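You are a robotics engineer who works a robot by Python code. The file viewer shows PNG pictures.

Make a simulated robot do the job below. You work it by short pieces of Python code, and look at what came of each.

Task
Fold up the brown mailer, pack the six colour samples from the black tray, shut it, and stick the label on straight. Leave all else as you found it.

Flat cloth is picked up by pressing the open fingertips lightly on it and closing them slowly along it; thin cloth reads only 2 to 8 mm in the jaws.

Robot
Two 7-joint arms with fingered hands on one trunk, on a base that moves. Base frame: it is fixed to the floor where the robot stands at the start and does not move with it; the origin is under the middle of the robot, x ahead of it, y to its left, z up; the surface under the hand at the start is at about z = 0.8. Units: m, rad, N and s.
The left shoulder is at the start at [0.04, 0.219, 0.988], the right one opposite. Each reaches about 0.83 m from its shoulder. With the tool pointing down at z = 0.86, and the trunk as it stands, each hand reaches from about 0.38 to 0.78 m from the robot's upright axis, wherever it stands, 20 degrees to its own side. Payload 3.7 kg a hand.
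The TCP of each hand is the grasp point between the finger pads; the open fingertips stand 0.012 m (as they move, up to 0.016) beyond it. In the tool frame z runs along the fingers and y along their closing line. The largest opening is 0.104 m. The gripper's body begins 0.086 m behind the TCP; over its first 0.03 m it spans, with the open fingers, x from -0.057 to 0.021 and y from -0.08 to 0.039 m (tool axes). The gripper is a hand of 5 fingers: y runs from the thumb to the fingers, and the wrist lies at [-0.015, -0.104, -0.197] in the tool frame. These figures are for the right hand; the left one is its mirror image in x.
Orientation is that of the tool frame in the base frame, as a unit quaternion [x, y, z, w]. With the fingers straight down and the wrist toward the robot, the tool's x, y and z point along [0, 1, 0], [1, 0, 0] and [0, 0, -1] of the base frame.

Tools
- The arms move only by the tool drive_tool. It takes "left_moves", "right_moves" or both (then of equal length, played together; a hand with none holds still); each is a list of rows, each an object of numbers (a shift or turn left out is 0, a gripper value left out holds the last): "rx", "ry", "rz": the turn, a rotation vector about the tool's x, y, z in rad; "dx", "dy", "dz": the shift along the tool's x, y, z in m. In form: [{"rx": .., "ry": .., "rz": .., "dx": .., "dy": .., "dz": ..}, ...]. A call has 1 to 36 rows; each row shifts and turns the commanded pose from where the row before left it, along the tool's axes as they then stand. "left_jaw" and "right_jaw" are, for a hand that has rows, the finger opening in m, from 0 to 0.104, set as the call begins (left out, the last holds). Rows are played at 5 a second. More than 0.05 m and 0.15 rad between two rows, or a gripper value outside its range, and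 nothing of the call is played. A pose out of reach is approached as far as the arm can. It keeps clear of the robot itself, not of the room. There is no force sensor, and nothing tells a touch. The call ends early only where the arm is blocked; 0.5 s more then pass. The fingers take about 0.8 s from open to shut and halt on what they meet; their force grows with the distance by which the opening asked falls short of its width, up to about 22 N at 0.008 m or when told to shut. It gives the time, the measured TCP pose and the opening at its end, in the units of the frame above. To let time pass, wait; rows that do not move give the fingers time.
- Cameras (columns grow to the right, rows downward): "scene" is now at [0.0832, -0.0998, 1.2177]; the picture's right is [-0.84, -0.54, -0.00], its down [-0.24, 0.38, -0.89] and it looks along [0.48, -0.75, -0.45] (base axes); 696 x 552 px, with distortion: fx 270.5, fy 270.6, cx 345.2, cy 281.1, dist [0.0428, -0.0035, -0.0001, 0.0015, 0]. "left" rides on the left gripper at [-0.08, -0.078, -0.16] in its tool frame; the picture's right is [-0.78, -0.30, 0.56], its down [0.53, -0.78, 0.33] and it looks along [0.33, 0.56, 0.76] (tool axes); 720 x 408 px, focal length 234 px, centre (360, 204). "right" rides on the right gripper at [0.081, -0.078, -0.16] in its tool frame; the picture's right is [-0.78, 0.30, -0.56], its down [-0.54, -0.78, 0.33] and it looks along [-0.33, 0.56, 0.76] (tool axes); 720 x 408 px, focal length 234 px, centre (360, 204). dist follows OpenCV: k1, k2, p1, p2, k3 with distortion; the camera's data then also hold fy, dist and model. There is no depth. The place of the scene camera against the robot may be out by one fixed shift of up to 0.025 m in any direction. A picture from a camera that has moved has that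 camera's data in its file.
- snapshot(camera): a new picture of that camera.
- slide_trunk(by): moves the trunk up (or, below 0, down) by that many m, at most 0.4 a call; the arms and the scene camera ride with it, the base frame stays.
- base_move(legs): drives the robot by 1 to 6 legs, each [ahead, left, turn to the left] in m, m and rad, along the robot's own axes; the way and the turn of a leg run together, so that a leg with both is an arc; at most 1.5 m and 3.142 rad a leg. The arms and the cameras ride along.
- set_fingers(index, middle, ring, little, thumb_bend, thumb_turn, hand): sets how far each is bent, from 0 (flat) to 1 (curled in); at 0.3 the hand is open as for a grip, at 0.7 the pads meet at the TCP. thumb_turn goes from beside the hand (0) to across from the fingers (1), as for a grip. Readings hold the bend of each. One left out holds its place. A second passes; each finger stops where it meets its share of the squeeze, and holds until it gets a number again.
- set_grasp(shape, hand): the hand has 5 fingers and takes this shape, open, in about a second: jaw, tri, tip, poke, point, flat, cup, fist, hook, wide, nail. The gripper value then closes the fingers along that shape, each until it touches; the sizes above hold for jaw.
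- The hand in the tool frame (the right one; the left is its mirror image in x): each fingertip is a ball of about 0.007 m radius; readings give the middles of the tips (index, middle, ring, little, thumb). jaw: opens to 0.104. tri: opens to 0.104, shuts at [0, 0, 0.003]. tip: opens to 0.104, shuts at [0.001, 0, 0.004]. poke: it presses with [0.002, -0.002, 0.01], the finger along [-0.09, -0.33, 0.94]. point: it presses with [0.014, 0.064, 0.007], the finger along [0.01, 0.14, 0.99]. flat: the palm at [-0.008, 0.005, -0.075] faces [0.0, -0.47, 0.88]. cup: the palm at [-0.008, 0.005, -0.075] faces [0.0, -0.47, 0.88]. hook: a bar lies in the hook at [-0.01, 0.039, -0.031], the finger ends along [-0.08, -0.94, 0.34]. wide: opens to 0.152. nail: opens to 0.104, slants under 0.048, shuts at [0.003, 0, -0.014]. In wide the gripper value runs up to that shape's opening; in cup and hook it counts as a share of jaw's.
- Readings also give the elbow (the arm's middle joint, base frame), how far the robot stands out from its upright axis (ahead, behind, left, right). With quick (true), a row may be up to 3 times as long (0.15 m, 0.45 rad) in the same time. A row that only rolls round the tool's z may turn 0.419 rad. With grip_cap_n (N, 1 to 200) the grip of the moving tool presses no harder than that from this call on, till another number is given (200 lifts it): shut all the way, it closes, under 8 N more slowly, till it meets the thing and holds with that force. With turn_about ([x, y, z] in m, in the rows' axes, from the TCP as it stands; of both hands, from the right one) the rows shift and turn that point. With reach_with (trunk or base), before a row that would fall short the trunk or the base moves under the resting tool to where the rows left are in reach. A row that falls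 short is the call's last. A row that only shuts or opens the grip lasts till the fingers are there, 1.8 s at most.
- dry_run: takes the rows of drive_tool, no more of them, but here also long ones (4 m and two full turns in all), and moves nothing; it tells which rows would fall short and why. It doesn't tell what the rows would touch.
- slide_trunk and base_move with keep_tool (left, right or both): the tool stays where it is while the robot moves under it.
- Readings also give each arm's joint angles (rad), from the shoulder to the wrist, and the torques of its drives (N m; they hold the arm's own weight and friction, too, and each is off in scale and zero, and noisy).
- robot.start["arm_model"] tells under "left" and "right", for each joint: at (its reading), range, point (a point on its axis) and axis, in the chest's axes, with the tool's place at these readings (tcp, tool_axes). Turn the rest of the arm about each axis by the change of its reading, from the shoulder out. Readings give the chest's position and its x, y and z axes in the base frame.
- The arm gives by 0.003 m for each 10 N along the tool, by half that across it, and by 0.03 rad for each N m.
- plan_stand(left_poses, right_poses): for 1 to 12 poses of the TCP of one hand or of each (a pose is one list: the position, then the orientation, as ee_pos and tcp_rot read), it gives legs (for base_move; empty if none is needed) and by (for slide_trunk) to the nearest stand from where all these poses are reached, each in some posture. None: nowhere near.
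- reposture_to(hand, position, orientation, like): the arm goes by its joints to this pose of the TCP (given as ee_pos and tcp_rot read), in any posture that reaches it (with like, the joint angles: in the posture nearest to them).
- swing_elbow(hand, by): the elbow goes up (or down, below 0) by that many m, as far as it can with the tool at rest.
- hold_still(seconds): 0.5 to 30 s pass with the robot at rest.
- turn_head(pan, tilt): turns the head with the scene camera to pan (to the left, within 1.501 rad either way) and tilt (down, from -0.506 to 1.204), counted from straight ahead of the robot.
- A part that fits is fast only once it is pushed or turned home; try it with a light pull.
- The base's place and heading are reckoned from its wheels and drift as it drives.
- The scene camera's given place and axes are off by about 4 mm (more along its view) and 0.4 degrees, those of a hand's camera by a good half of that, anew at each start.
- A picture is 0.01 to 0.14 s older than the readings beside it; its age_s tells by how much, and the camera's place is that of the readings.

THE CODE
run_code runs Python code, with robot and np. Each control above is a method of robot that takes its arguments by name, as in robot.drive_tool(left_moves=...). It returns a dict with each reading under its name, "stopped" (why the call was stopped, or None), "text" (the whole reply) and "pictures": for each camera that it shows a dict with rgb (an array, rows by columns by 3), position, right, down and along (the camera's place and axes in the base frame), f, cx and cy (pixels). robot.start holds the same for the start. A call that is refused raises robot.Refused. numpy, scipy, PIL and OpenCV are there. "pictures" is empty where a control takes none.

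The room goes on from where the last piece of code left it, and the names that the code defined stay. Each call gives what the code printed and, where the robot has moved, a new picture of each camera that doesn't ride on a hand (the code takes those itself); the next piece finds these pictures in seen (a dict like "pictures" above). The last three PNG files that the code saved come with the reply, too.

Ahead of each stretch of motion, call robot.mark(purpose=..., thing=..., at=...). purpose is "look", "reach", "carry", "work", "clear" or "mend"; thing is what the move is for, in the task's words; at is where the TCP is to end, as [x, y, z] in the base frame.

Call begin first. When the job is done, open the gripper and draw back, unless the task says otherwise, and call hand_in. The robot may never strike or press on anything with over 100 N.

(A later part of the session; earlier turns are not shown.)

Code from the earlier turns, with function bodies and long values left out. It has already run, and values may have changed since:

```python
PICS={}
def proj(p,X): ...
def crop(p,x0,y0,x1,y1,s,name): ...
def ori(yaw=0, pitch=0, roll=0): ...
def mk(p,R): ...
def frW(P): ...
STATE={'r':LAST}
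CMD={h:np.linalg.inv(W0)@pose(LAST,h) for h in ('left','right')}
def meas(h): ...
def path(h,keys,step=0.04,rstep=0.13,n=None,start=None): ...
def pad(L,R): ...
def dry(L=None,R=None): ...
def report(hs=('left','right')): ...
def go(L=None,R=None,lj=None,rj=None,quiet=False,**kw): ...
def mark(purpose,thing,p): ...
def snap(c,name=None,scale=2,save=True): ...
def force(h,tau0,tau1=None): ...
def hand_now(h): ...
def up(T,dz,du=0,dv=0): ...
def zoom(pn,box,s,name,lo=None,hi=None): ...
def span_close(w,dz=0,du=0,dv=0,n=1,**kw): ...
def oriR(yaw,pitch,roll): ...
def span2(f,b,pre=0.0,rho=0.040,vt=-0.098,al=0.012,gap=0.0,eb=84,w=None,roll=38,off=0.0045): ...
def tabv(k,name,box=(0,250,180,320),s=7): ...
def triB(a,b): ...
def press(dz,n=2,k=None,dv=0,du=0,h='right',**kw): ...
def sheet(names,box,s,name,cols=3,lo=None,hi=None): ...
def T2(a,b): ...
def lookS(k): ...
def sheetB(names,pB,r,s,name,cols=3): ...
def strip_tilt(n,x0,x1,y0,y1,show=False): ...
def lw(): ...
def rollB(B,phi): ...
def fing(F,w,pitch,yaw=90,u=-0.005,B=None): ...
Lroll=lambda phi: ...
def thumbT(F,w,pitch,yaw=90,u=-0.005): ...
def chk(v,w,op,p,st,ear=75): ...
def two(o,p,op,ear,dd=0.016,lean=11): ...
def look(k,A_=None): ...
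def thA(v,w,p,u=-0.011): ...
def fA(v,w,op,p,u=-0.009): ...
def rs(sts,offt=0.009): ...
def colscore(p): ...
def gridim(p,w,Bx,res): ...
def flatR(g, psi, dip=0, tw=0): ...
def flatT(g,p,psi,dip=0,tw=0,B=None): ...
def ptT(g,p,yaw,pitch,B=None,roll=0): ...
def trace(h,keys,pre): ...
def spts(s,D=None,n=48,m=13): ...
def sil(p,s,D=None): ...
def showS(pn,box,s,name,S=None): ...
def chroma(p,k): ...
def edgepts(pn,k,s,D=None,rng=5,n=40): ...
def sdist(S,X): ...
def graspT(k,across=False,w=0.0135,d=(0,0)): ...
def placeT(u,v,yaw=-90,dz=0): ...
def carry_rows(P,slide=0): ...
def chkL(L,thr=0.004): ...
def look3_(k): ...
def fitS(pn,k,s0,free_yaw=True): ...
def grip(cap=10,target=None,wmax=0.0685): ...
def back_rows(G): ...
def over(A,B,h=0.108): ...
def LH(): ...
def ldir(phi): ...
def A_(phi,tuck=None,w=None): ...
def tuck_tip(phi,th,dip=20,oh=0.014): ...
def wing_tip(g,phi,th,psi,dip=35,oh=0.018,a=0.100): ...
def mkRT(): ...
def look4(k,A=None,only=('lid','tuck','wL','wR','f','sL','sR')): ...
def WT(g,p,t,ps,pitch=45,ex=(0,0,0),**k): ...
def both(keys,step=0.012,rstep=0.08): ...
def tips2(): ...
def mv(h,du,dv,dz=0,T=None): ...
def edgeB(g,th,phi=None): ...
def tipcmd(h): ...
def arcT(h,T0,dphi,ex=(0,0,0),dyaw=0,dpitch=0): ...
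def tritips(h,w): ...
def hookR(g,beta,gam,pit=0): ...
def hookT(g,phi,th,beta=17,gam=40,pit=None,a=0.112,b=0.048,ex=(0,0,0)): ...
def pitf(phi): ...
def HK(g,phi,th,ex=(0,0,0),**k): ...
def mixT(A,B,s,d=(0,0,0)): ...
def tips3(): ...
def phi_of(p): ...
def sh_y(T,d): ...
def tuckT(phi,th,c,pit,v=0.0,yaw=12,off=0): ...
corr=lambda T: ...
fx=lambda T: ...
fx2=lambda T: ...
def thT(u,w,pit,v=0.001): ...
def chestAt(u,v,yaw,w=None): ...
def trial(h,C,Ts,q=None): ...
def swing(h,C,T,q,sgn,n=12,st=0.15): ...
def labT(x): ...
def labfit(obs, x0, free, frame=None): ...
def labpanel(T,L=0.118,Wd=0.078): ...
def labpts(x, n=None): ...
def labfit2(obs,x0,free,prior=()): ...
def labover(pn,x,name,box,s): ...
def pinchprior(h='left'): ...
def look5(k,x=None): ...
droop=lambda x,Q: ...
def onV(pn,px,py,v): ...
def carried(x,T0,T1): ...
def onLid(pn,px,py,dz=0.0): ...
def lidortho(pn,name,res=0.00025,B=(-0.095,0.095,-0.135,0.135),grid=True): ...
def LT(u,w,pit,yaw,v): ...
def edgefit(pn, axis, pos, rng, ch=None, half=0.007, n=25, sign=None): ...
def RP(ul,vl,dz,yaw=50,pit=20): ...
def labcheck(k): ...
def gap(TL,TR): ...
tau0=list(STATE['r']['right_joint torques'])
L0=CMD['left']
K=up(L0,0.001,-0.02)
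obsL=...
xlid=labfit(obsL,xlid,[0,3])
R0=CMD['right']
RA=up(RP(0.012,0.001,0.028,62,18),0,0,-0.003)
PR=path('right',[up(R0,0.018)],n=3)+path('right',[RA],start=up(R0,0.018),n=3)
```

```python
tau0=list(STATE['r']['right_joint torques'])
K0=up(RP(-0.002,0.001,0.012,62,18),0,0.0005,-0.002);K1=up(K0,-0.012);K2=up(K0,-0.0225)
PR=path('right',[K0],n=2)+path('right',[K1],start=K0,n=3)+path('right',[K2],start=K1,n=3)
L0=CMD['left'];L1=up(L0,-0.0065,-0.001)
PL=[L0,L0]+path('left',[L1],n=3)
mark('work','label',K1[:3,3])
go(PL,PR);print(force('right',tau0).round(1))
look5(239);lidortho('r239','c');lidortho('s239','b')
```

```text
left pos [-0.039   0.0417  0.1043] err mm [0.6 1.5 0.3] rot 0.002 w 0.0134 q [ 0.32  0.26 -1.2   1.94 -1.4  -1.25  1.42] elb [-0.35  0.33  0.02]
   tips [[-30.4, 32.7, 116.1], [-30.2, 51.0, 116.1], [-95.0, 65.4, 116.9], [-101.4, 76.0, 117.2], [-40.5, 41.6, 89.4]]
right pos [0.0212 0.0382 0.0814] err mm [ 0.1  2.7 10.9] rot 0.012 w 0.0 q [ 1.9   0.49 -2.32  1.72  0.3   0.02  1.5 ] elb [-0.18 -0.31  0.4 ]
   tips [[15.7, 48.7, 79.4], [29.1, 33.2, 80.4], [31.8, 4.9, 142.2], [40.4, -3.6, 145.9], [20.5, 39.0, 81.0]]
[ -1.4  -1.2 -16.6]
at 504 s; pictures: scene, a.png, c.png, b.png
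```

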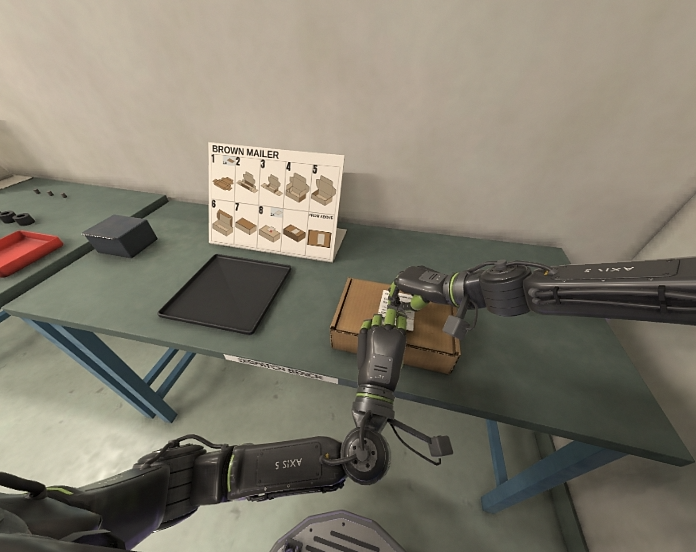

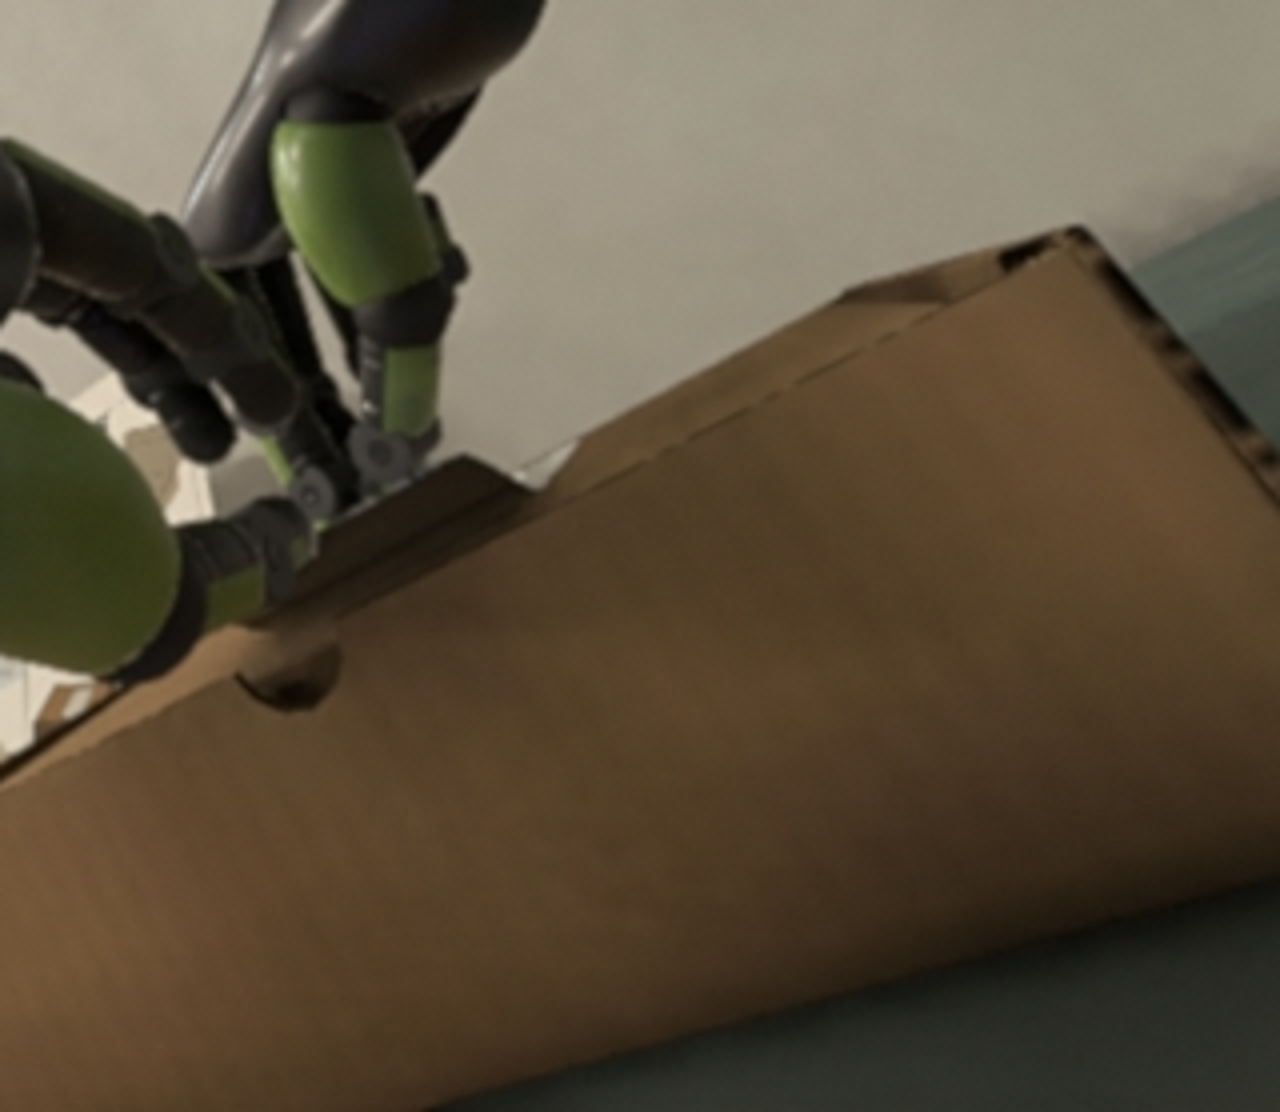

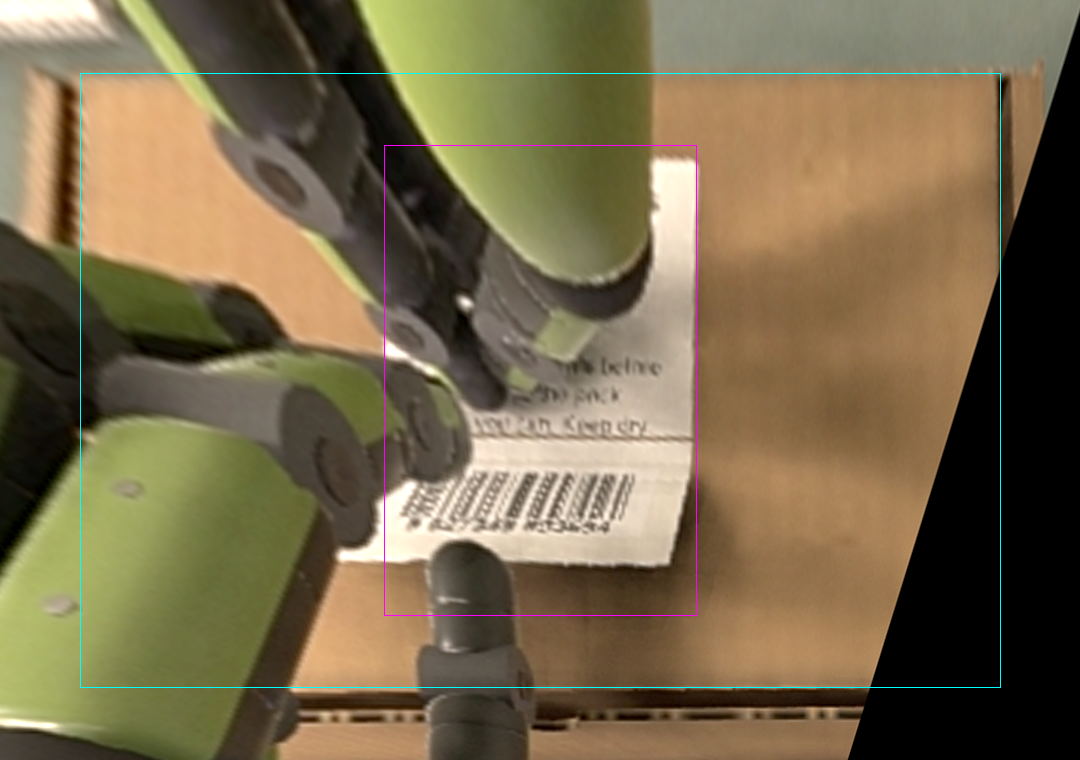

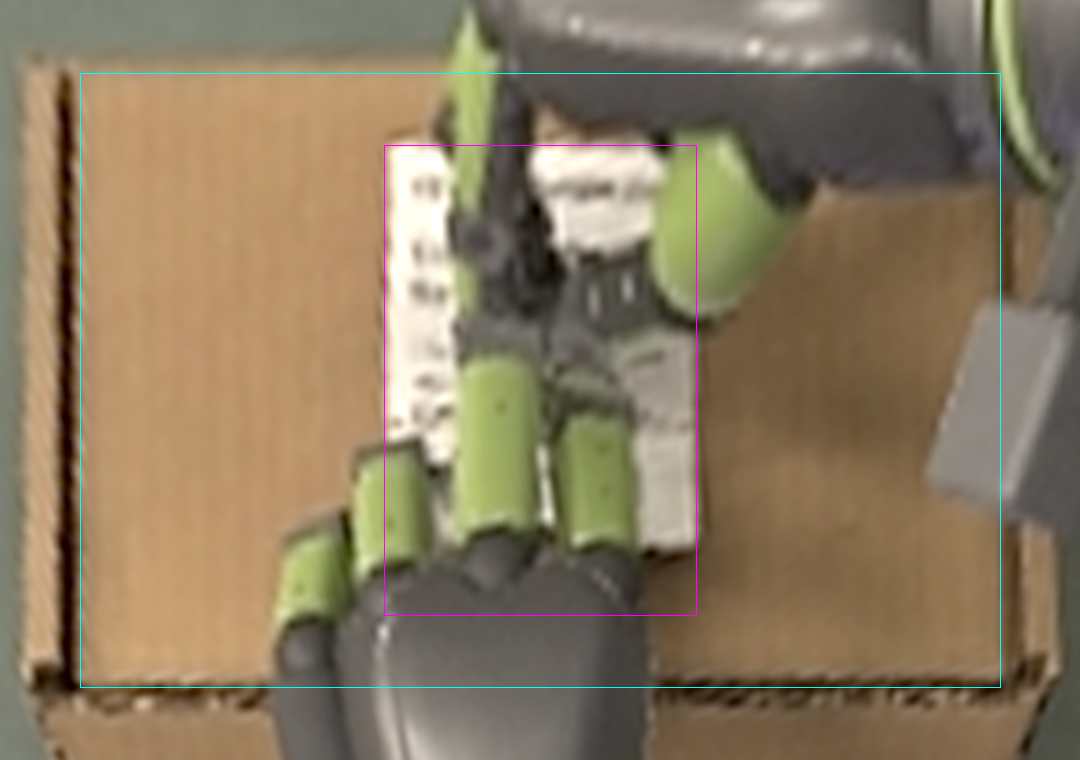

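```python
tl0=list(STATE['r']['left_joint torques'])
L0=CMD['left'];K=up(L0,0.004,-0.014)
mark('clear','label',K[:3,3])
go(L=path('left',[K],n=4));print(force('left',tl0).round(1),force('right',tau0).round(1))
look5(240);lidortho('r240','c');lidortho('s240','b')
```

```text
left pos [-0.0552  0.0409  0.1074] err mm [-1.6  0.7 -0.6] rot 0.002 w 0.0134 q [ 0.3   0.26 -1.21  1.98 -1.43 -1.27  1.4 ] elb [-0.36  0.33  0.02]
   tips [[-46.6, 31.9, 119.1], [-46.3, 50.2, 119.2], [-111.2, 64.6, 120.2], [-117.6, 75.2, 120.5], [-56.8, 40.9, 92.5]]
[-2.   0.4  0.3] [ -1.8  -2.3 -14.9]
at 506 s; pictures: scene, a.png, c.png, b.png
```

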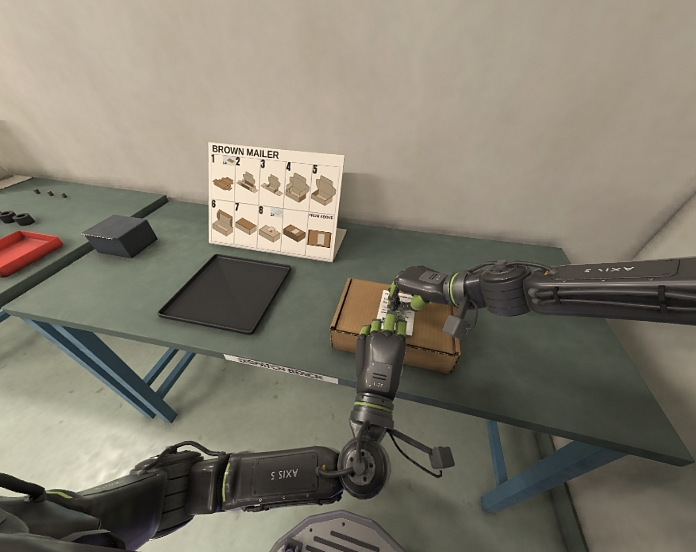

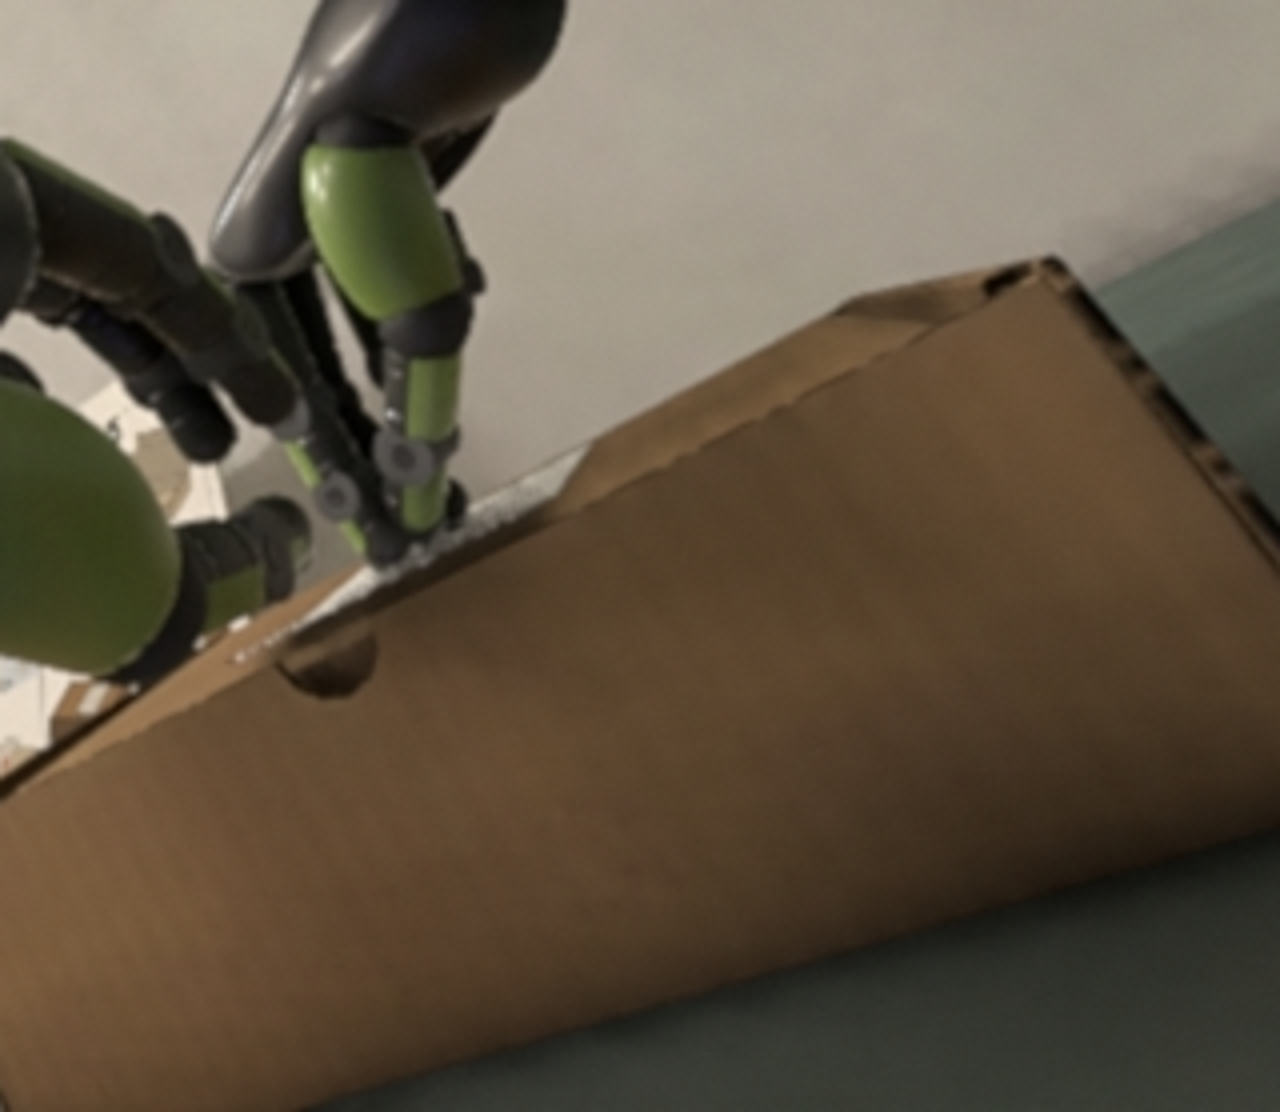

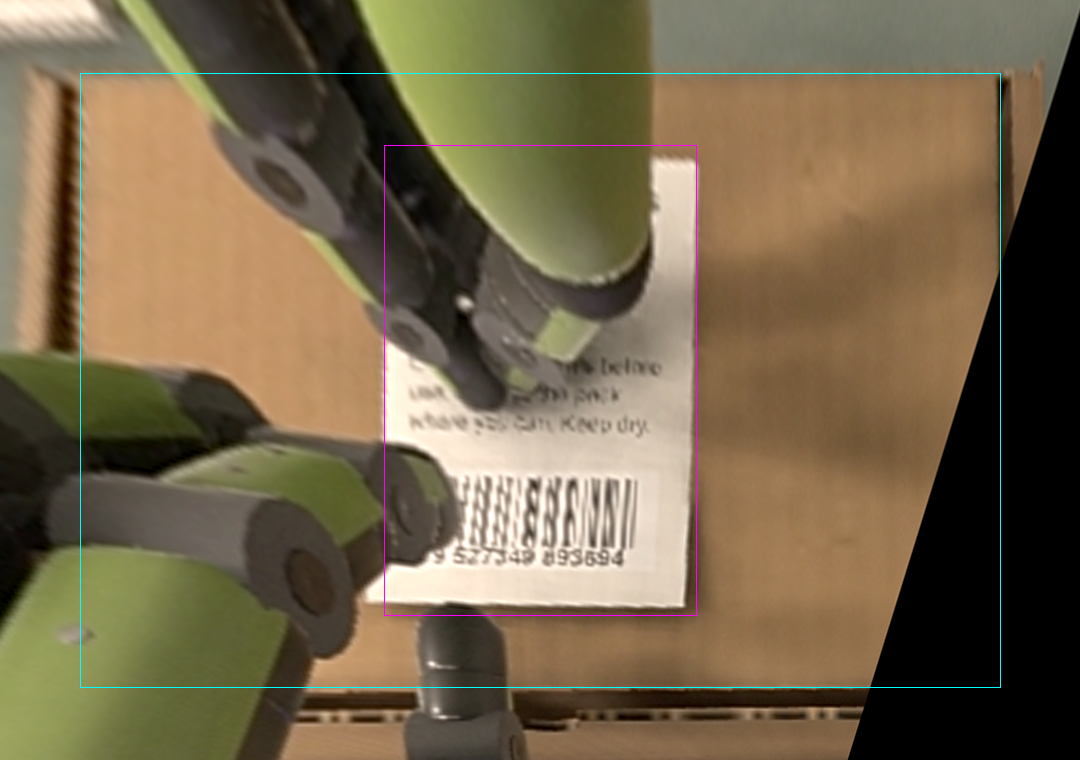

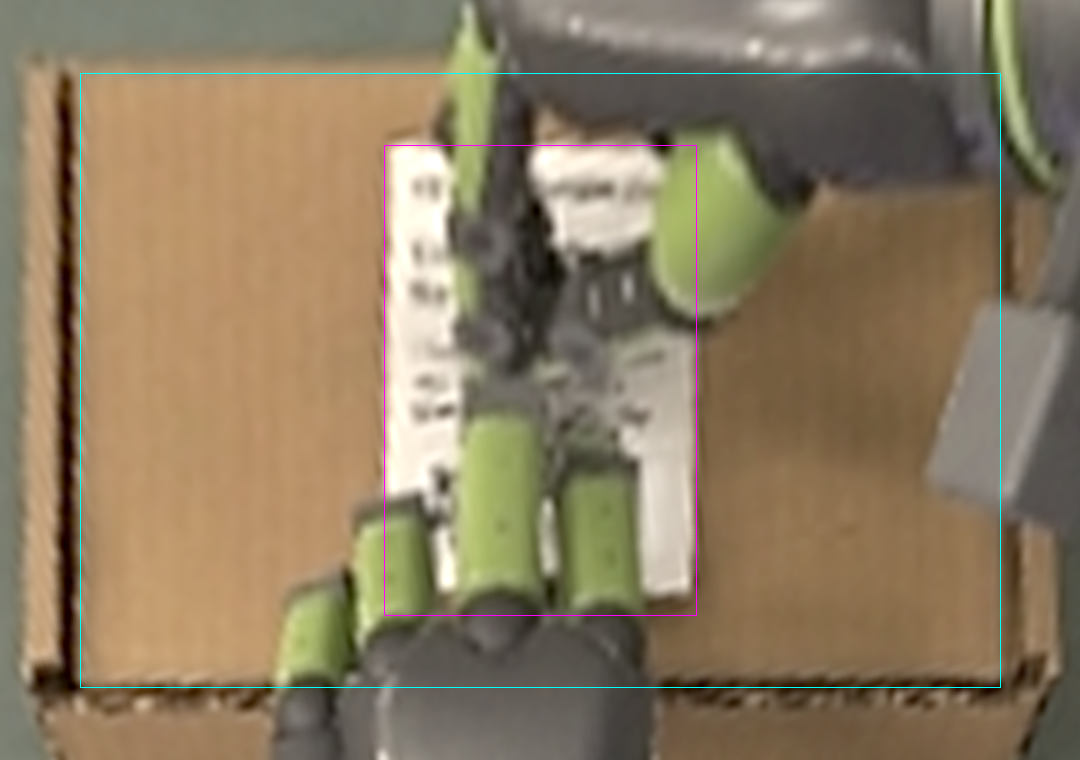

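```python
L0=CMD['left'];La=up(L0,0.01,-0.02,0.03);Lb=mk([-0.07,0.22,0.15],ori(-5,62))
R0=CMD['right'];K1=up(RP(-0.043,0.001,0.0,62,18),0,0.0005,-0.002);K0=up(K1,0.014);K2=up(K1,-0.009)
PL=path('left',[La,Lb],n=8)
PR=[up(R0,0.012),up(R0,0.022,-0.004)]+path('right',[up(K0,0.003,0.008),K0],start=up(R0,0.022,-0.004),n=3)+path('right',[K1],start=K0,n=3)+path('right',[K2],start=K1,n=3)
HLc=hand_now('left');HRc=hand_now('right');a_,b_=pad(PL,PR);print([gap(x,y)[0] for x,y in zip(a_,b_)])
r=dry(PL,PR)
mark('work','label',K1[:3,3])
go(PL,PR);print(force('right',tau0).round(1))
look5(241);lidortho('r241','c');lidortho('s241','b');crop(PICS['l241'],360,100,720,408,4,'a')
```

```text
[np.float64(0.054), np.float64(0.066), np.float64(0.063), np.float64(0.069), np.float64(0.082), np.float64(0.104), np.float64(0.128), np.float64(0.151), np.float64(0.152), np.float64(0.152), np.float64(0.153)]
every row is in reach
left fingertips at the last pose, as now bent (base frame): [[0.373, -0.343, 0.962], [0.378, -0.326, 0.962], [0.324, -0.29, 0.972], [0.322, -0.277, 0.973], [0.362, -0.33, 0.938]]
right fingertips at the last pose, as now bent (base frame): [[0.366, -0.51, 0.871], [0.376, -0.527, 0.872], [0.372, -0.555, 0.933], [0.379, -0.566, 0.937], [0.37, -0.519, 0.873]]
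left pos [-0.0682  0.2206  0.1497] err mm [ 1.8  0.6 -0.3] rot 0.003 w 0.0134 q [ 0.22  1.02 -0.94  2.48 -0.98 -1.11  1.57] elb [-0.41  0.52  0.14]
   tips [[-59.2, 210.6, 160.2], [-56.9, 228.7, 160.2], [-119.0, 250.1, 169.8], [-124.1, 261.3, 171.0], [-71.8, 220.9, 135.2]]
right pos [-0.0221  0.0394  0.0807] err mm [-2.4  4.3 10.9] rot 0.01 w 0.0 q [ 1.9   0.56 -2.29  1.9   0.28 -0.1   1.47] elb [-0.19 -0.33  0.4 ]
   tips [[-27.7, 50.0, 78.7], [-14.8, 33.9, 78.3], [-11.4, 6.2, 141.5], [-2.8, -2.3, 145.2], [-22.8, 40.2, 80.3]]
[ -2.3  -1.4 -14.8]
at 509 s; pictures: scene, c.png, b.png, a.png
```

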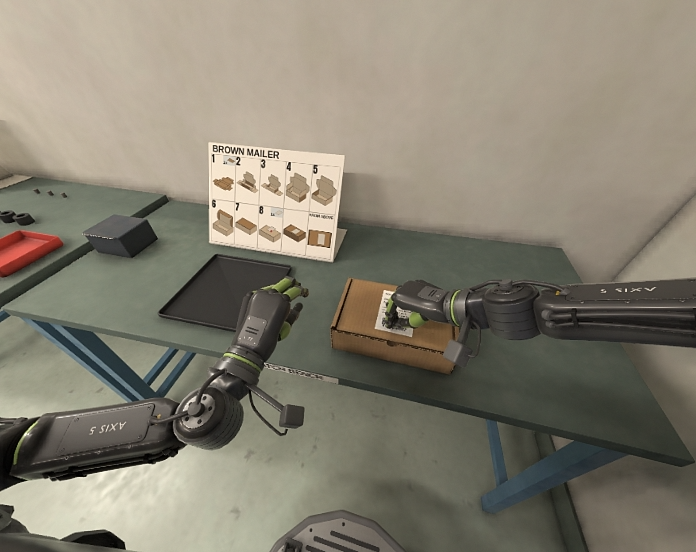

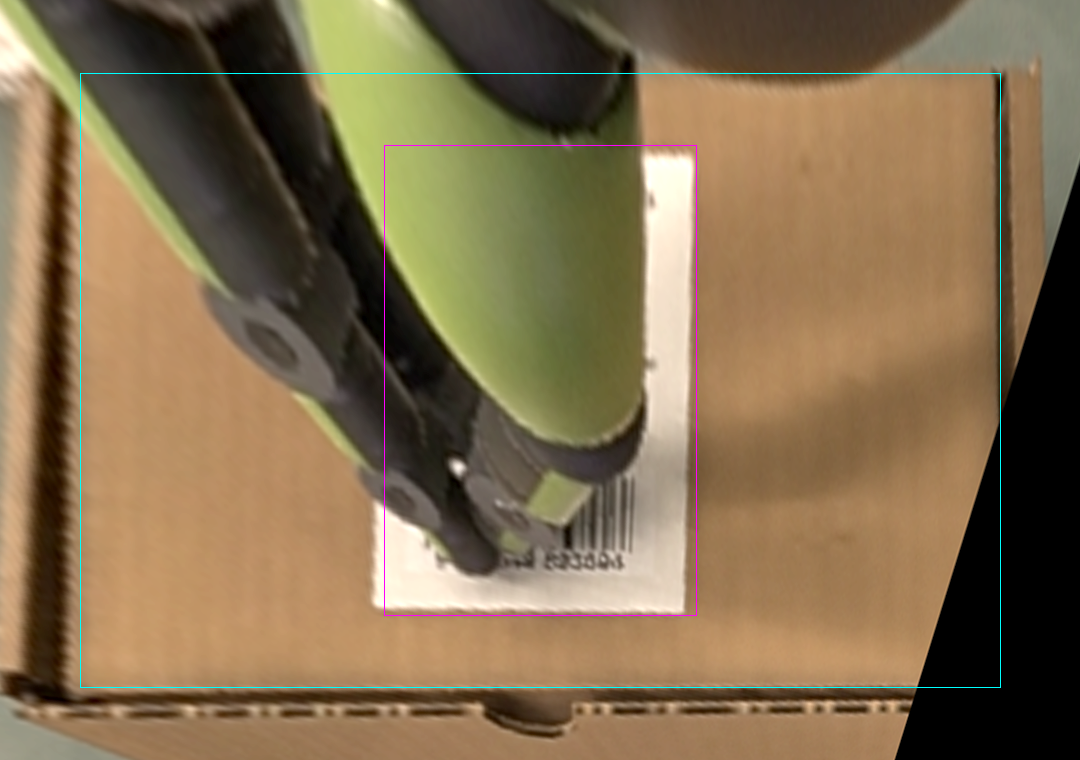

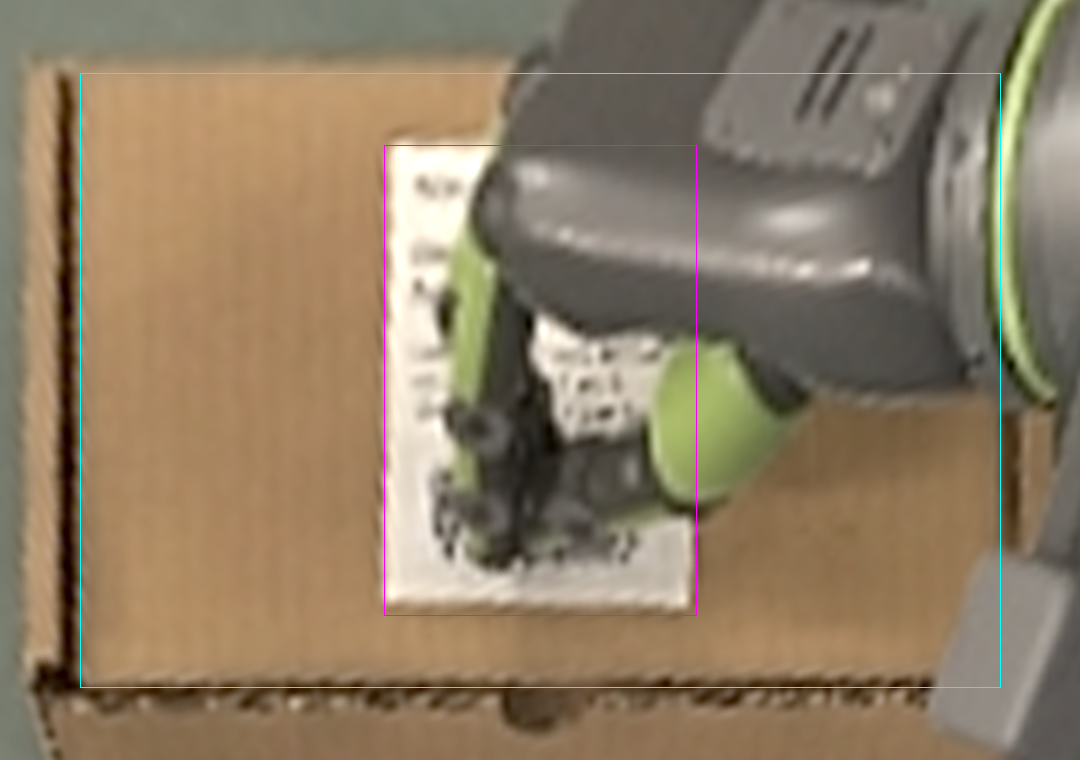

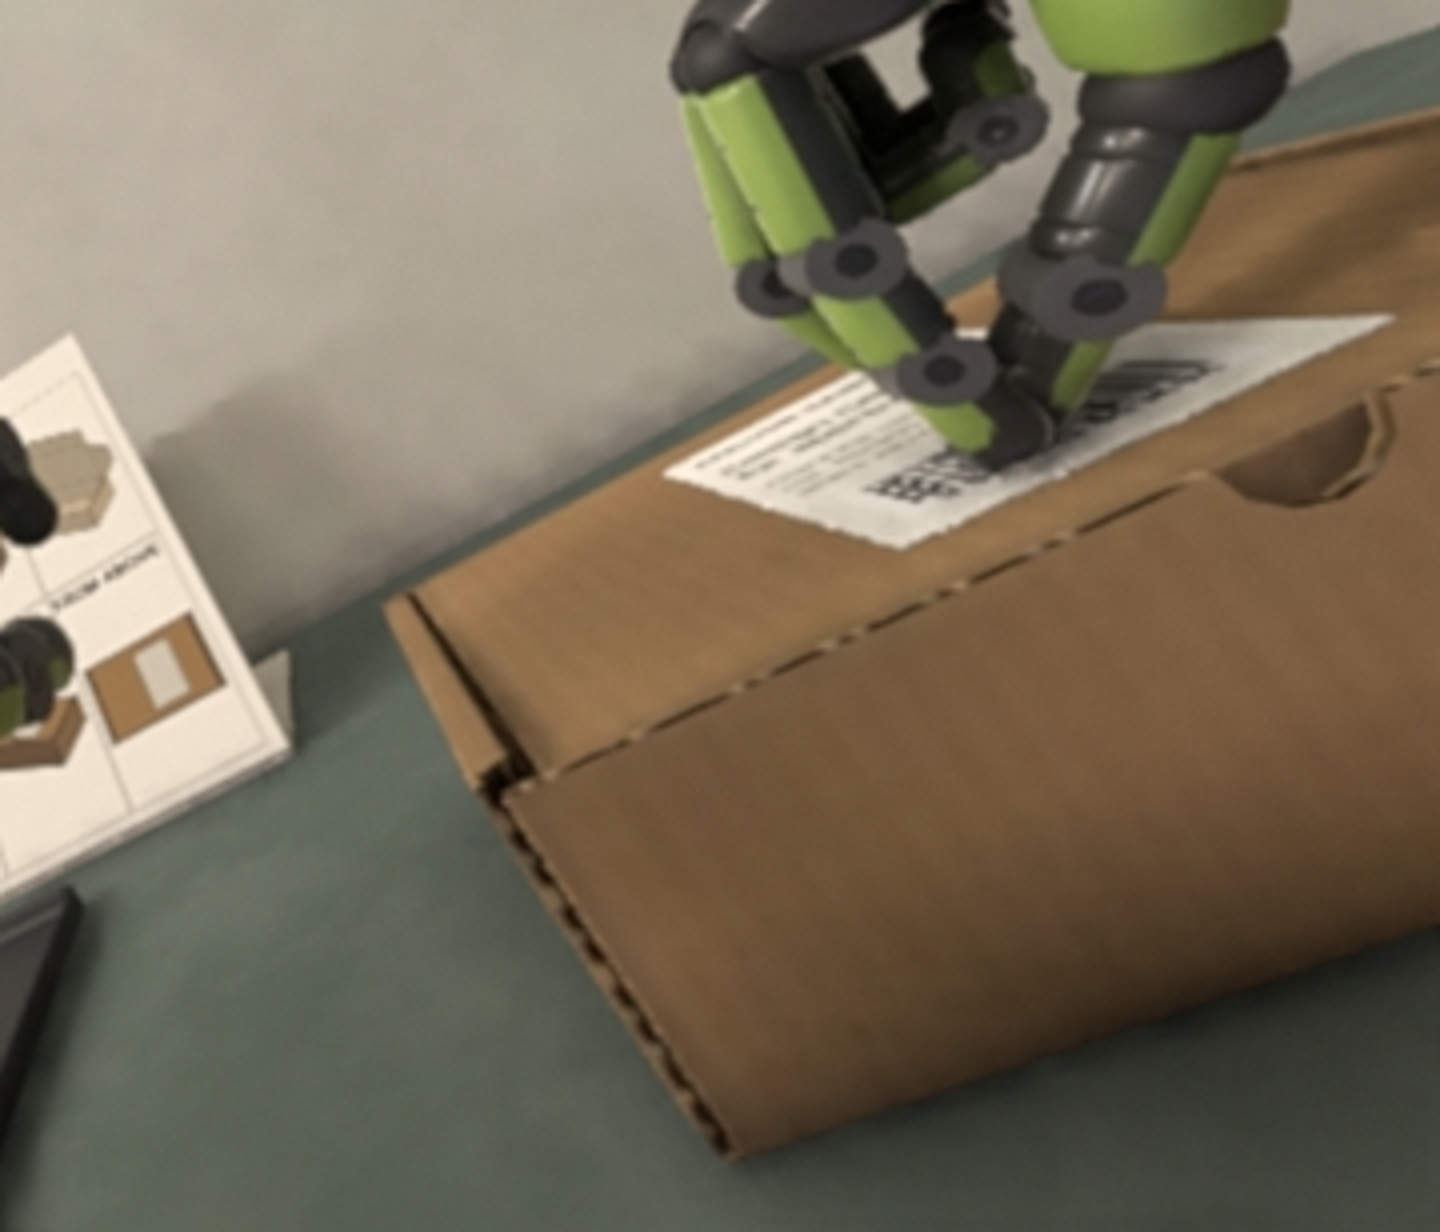

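```python
R0=CMD['right'];K1=up(RP(0.037,0.0,0.0,55,20),0,0.001,-0.003);K0=up(K1,0.013);K2=up(K1,-0.010)
Ra=up(R0,0.024,0.004)
PR=[up(R0,0.012),Ra]+path('right',[up(K0,0.004,-0.012),K0],start=Ra,n=4)+path('right',[K1],start=K0,n=2)+path('right',[K2],start=K1,n=3)+[K2]
mark('work','label',K1[:3,3])
go(R=PR);print(force('right',tau0).round(1))
R0=CMD['right'];Re=mk([0.05,-0.14,0.18],ori(35,25))
PR=[up(R0,0.014)]+path('right',[up(R0,0.045,0,-0.015),Re],start=up(R0,0.014),step=0.035)
mark('clear','label',Re[:3,3])
go(R=PR,rj=0.05)
snap('left','l242',save=False);snap('right','r242',save=False);snap('scene','s242',save=False)
lidortho('r242','c',grid=False);crop(PICS['r242'],0,40,400,380,3.5,'b');crop(PICS['l242'],420,100,720,408,4.5,'a')
```

```text
right pos [0.0616 0.0374 0.0824] err mm [0.9 4.4 9.9] rot 0.015 w 0.0 q [ 1.84  0.48 -2.26  1.63  0.35 -0.04  1.48] elb [-0.18 -0.31  0.38]
   tips [[57.4, 48.6, 80.7], [68.2, 31.1, 79.9], [66.8, 1.2, 142.3], [74.2, -8.3, 145.9], [61.0, 38.3, 82.0]]
[  0.3  -0.1 -12.9]
right pos [ 0.0478 -0.1359  0.1796] err mm [-2.2  4.1 -0.4] rot 0.004 w 0.0499 q [ 2.31  0.9  -2.56  1.95  0.44 -0.13  1.51] elb [-0.29 -0.41  0.44]
   tips [[68.7, -112.1, 189.2], [77.8, -124.2, 189.5], [37.3, -173.7, 225.6], [41.8, -185.3, 232.8], [23.2, -152.5, 163.1]]
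at 513 s; pictures: scene, c.png, b.png, a.png
```

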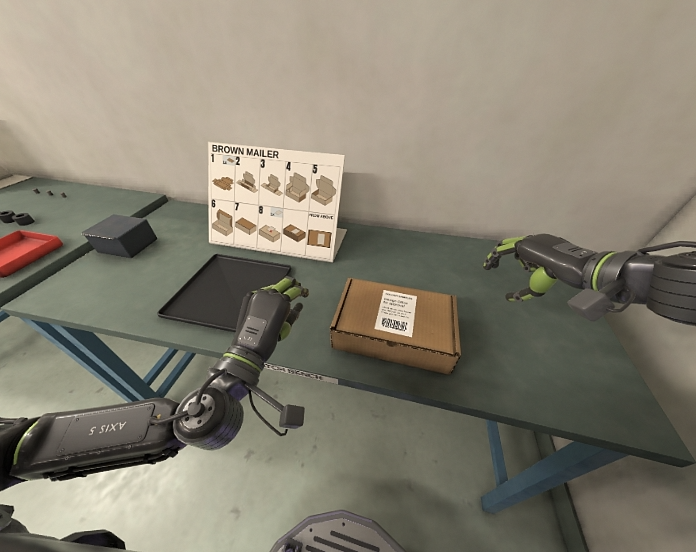

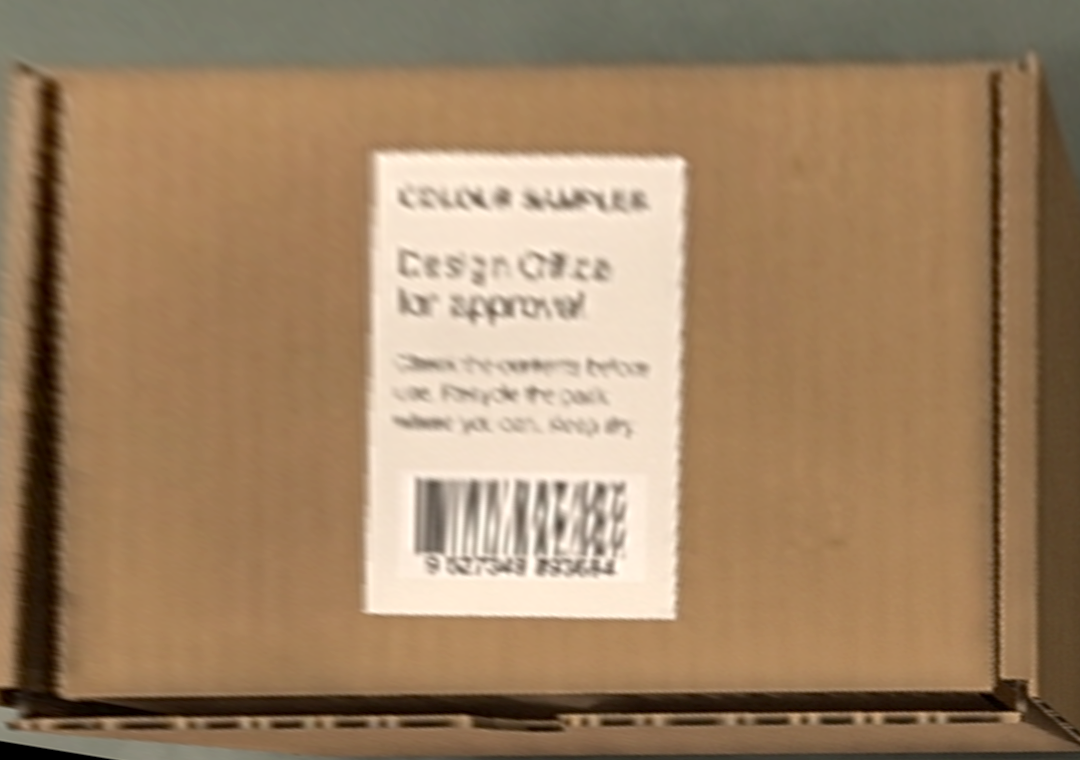

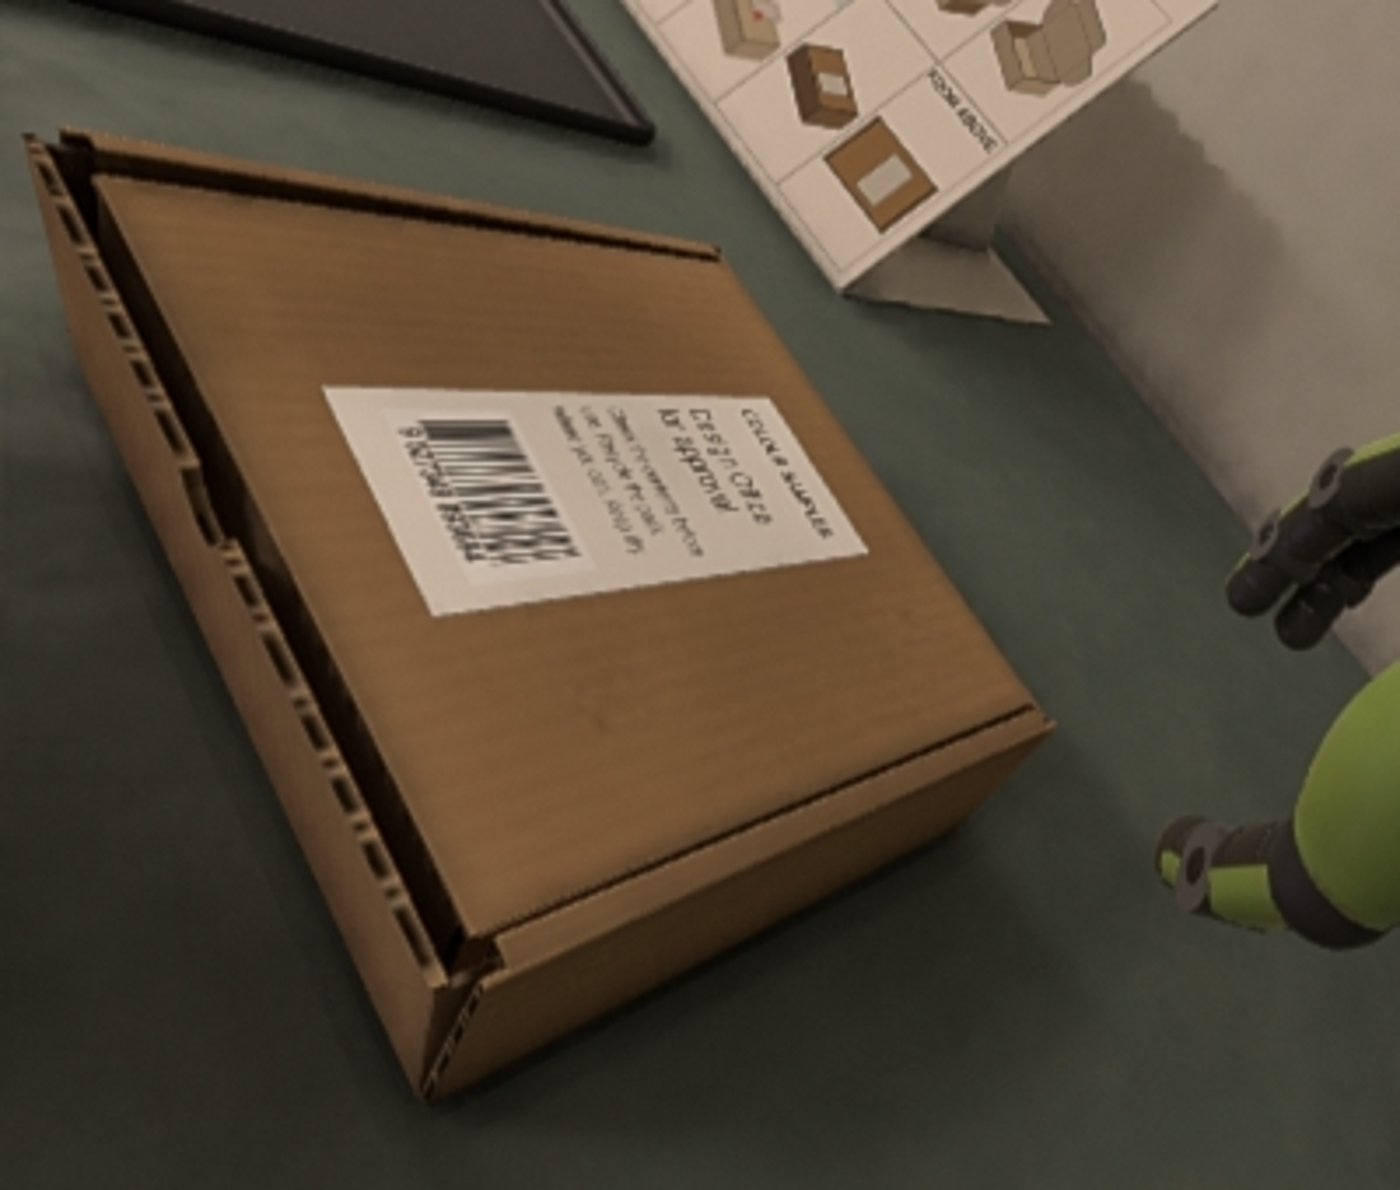

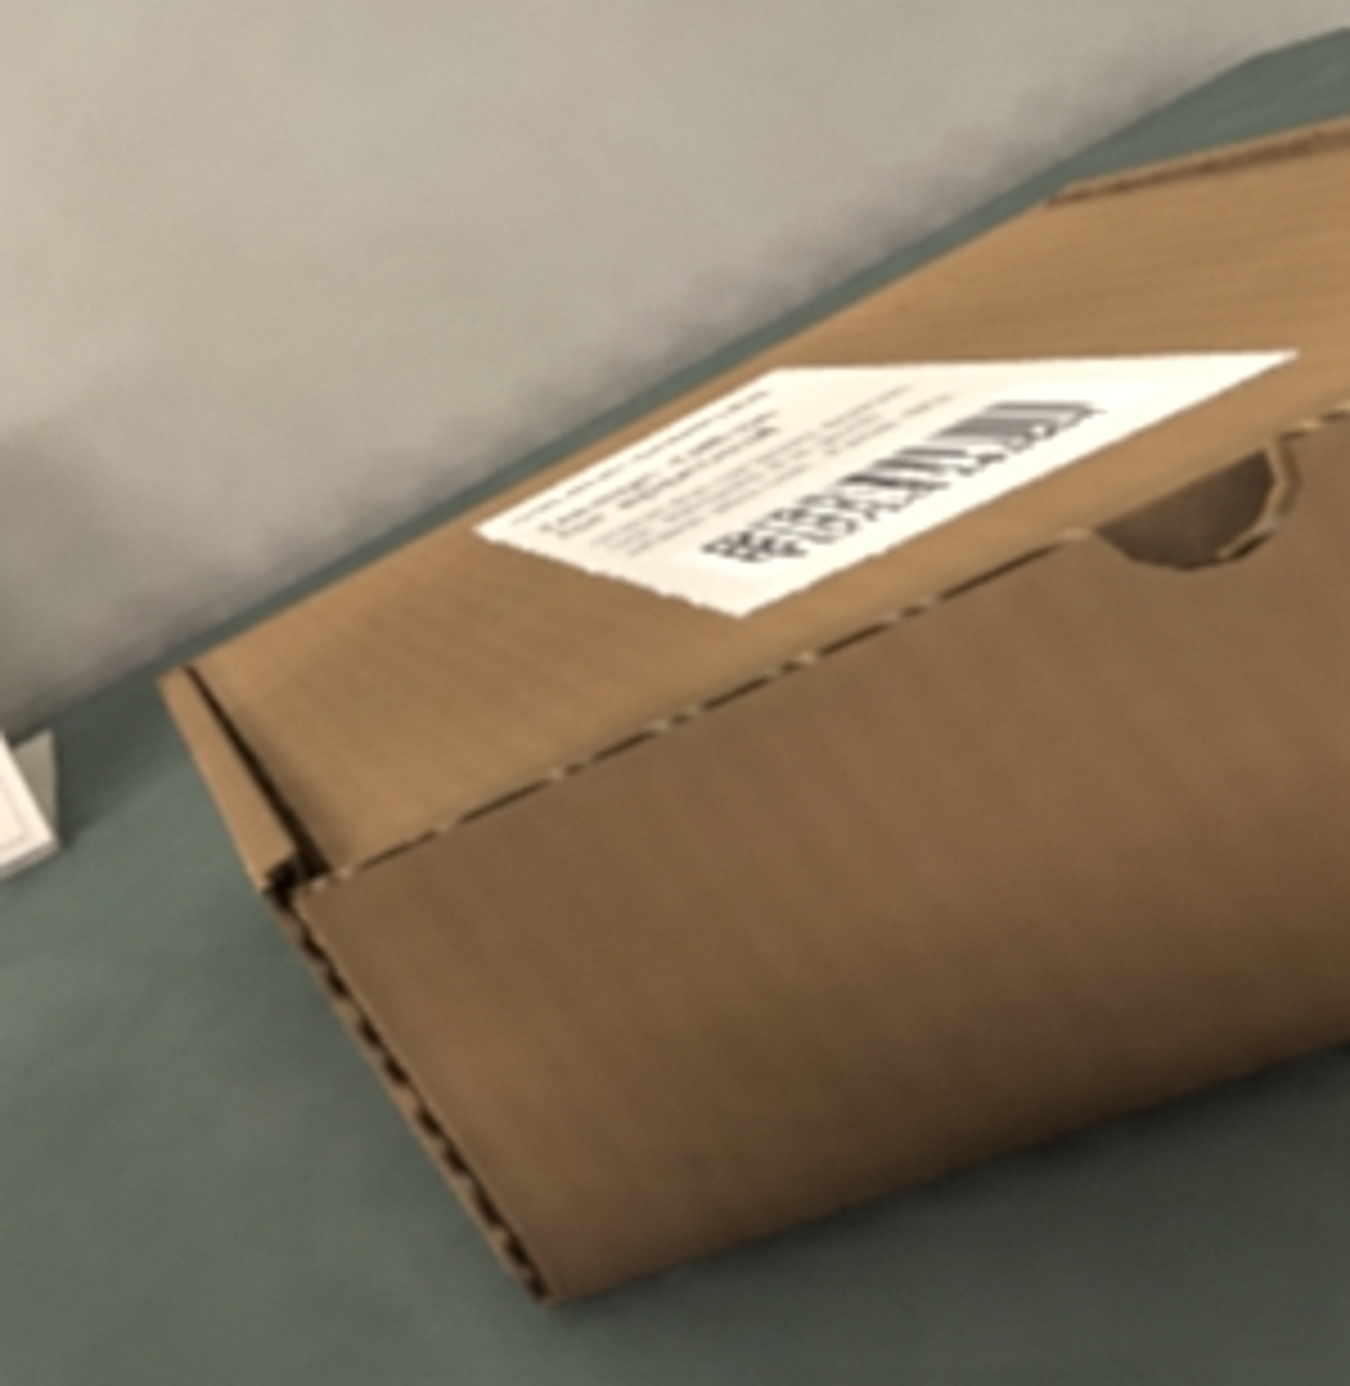

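```python
lidortho('s242','c',grid=False)
for pn,o,ov in (('r242',-0.001,0.002),('s242',0.002,0.0)):
    print(pn,'far',edgefit(pn,'u',0.057+o,(-0.032,0.034),sign=-1),'near',edgefit(pn,'u',-0.058+o,(-0.032,0.034),sign=1),'R',edgefit(pn,'v',-0.038+ov,(-0.05,0.05),sign=1),'L',edgefit(pn,'v',0.040+ov,(-0.05,0.05),sign=-1))
    print('   lid back',edgefit(pn,'u',0.078+o,(-0.10,0.10),ch=1),'front',edgefit(pn,'u',-0.077+o,(-0.10,0.10),sign=1,half=0.004),'R',edgefit(pn,'v',-0.115+ov,(-0.06,0.065),sign=1,half=0.004),'L',edgefit(pn,'v',0.117+ov,(-0.06,0.065),sign=-1,half=0.004))
Le=mk([-0.07,0.30,0.21],ori(-12,55));Re=mk([-0.02,-0.17,0.21],ori(28,28))
PL=path('left',[Le],n=5);PR=path('right',[Re],n=5)
r=dry(PL,PR)
```

```text
r242 far (np.float64(56.3), -1.08, np.float64(0.15)) near (np.float64(-59.1), -1.03, np.float64(0.04)) R (np.float64(-35.0), -1.22, np.float64(0.17)) L (np.float64(42.7), -1.29, np.float64(0.21))
   lid back (np.float64(78.4), 0.39, np.float64(0.19)) front (np.float64(-78.4), 0.4, np.float64(0.07)) R (np.float64(-112.7), 0.23, np.float64(0.07)) L (np.float64(120.3), -0.0, np.float64(0.28))
s242 far (np.float64(58.6), -1.01, np.float64(0.43)) near (np.float64(-55.5), -0.84, np.float64(0.35)) R (np.float64(-38.0), -0.79, np.float64(0.32)) L (np.float64(38.6), -1.09, np.float64(0.26))
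   lid back (np.float64(80.2), 0.47, np.float64(0.39)) front (np.float64(-74.9), 0.52, np.float64(0.33)) R (np.float64(-114.3), 0.48, np.float64(0.32)) L (np.float64(116.7), 0.31, np.float64(0.23))
left hand would fall short: row 2, 3, 4, 5 (row 2: joint 4 at its end (1 is at the shoulder); short by 0.021 m and 0.035 rad; the last pose is in reach with the trunk moved by 0.05 m; with reach_with the robot looks for a place from which the rows are in reach)
left fingertips at the last pose, as now bent (base frame): [[0.392, -0.266, 1.021], [0.4, -0.25, 1.021], [0.352, -0.209, 1.038], [0.351, -0.196, 1.04], [0.38, -0.251, 0.999]]
right fingertips at the last pose, as now bent (base frame): [[0.347, -0.705, 1.025], [0.351, -0.72, 1.025], [0.294, -0.752, 1.058], [0.293, -0.764, 1.064], [0.292, -0.726, 0.994]]
at 513 s; pictures: scene, c.png
```

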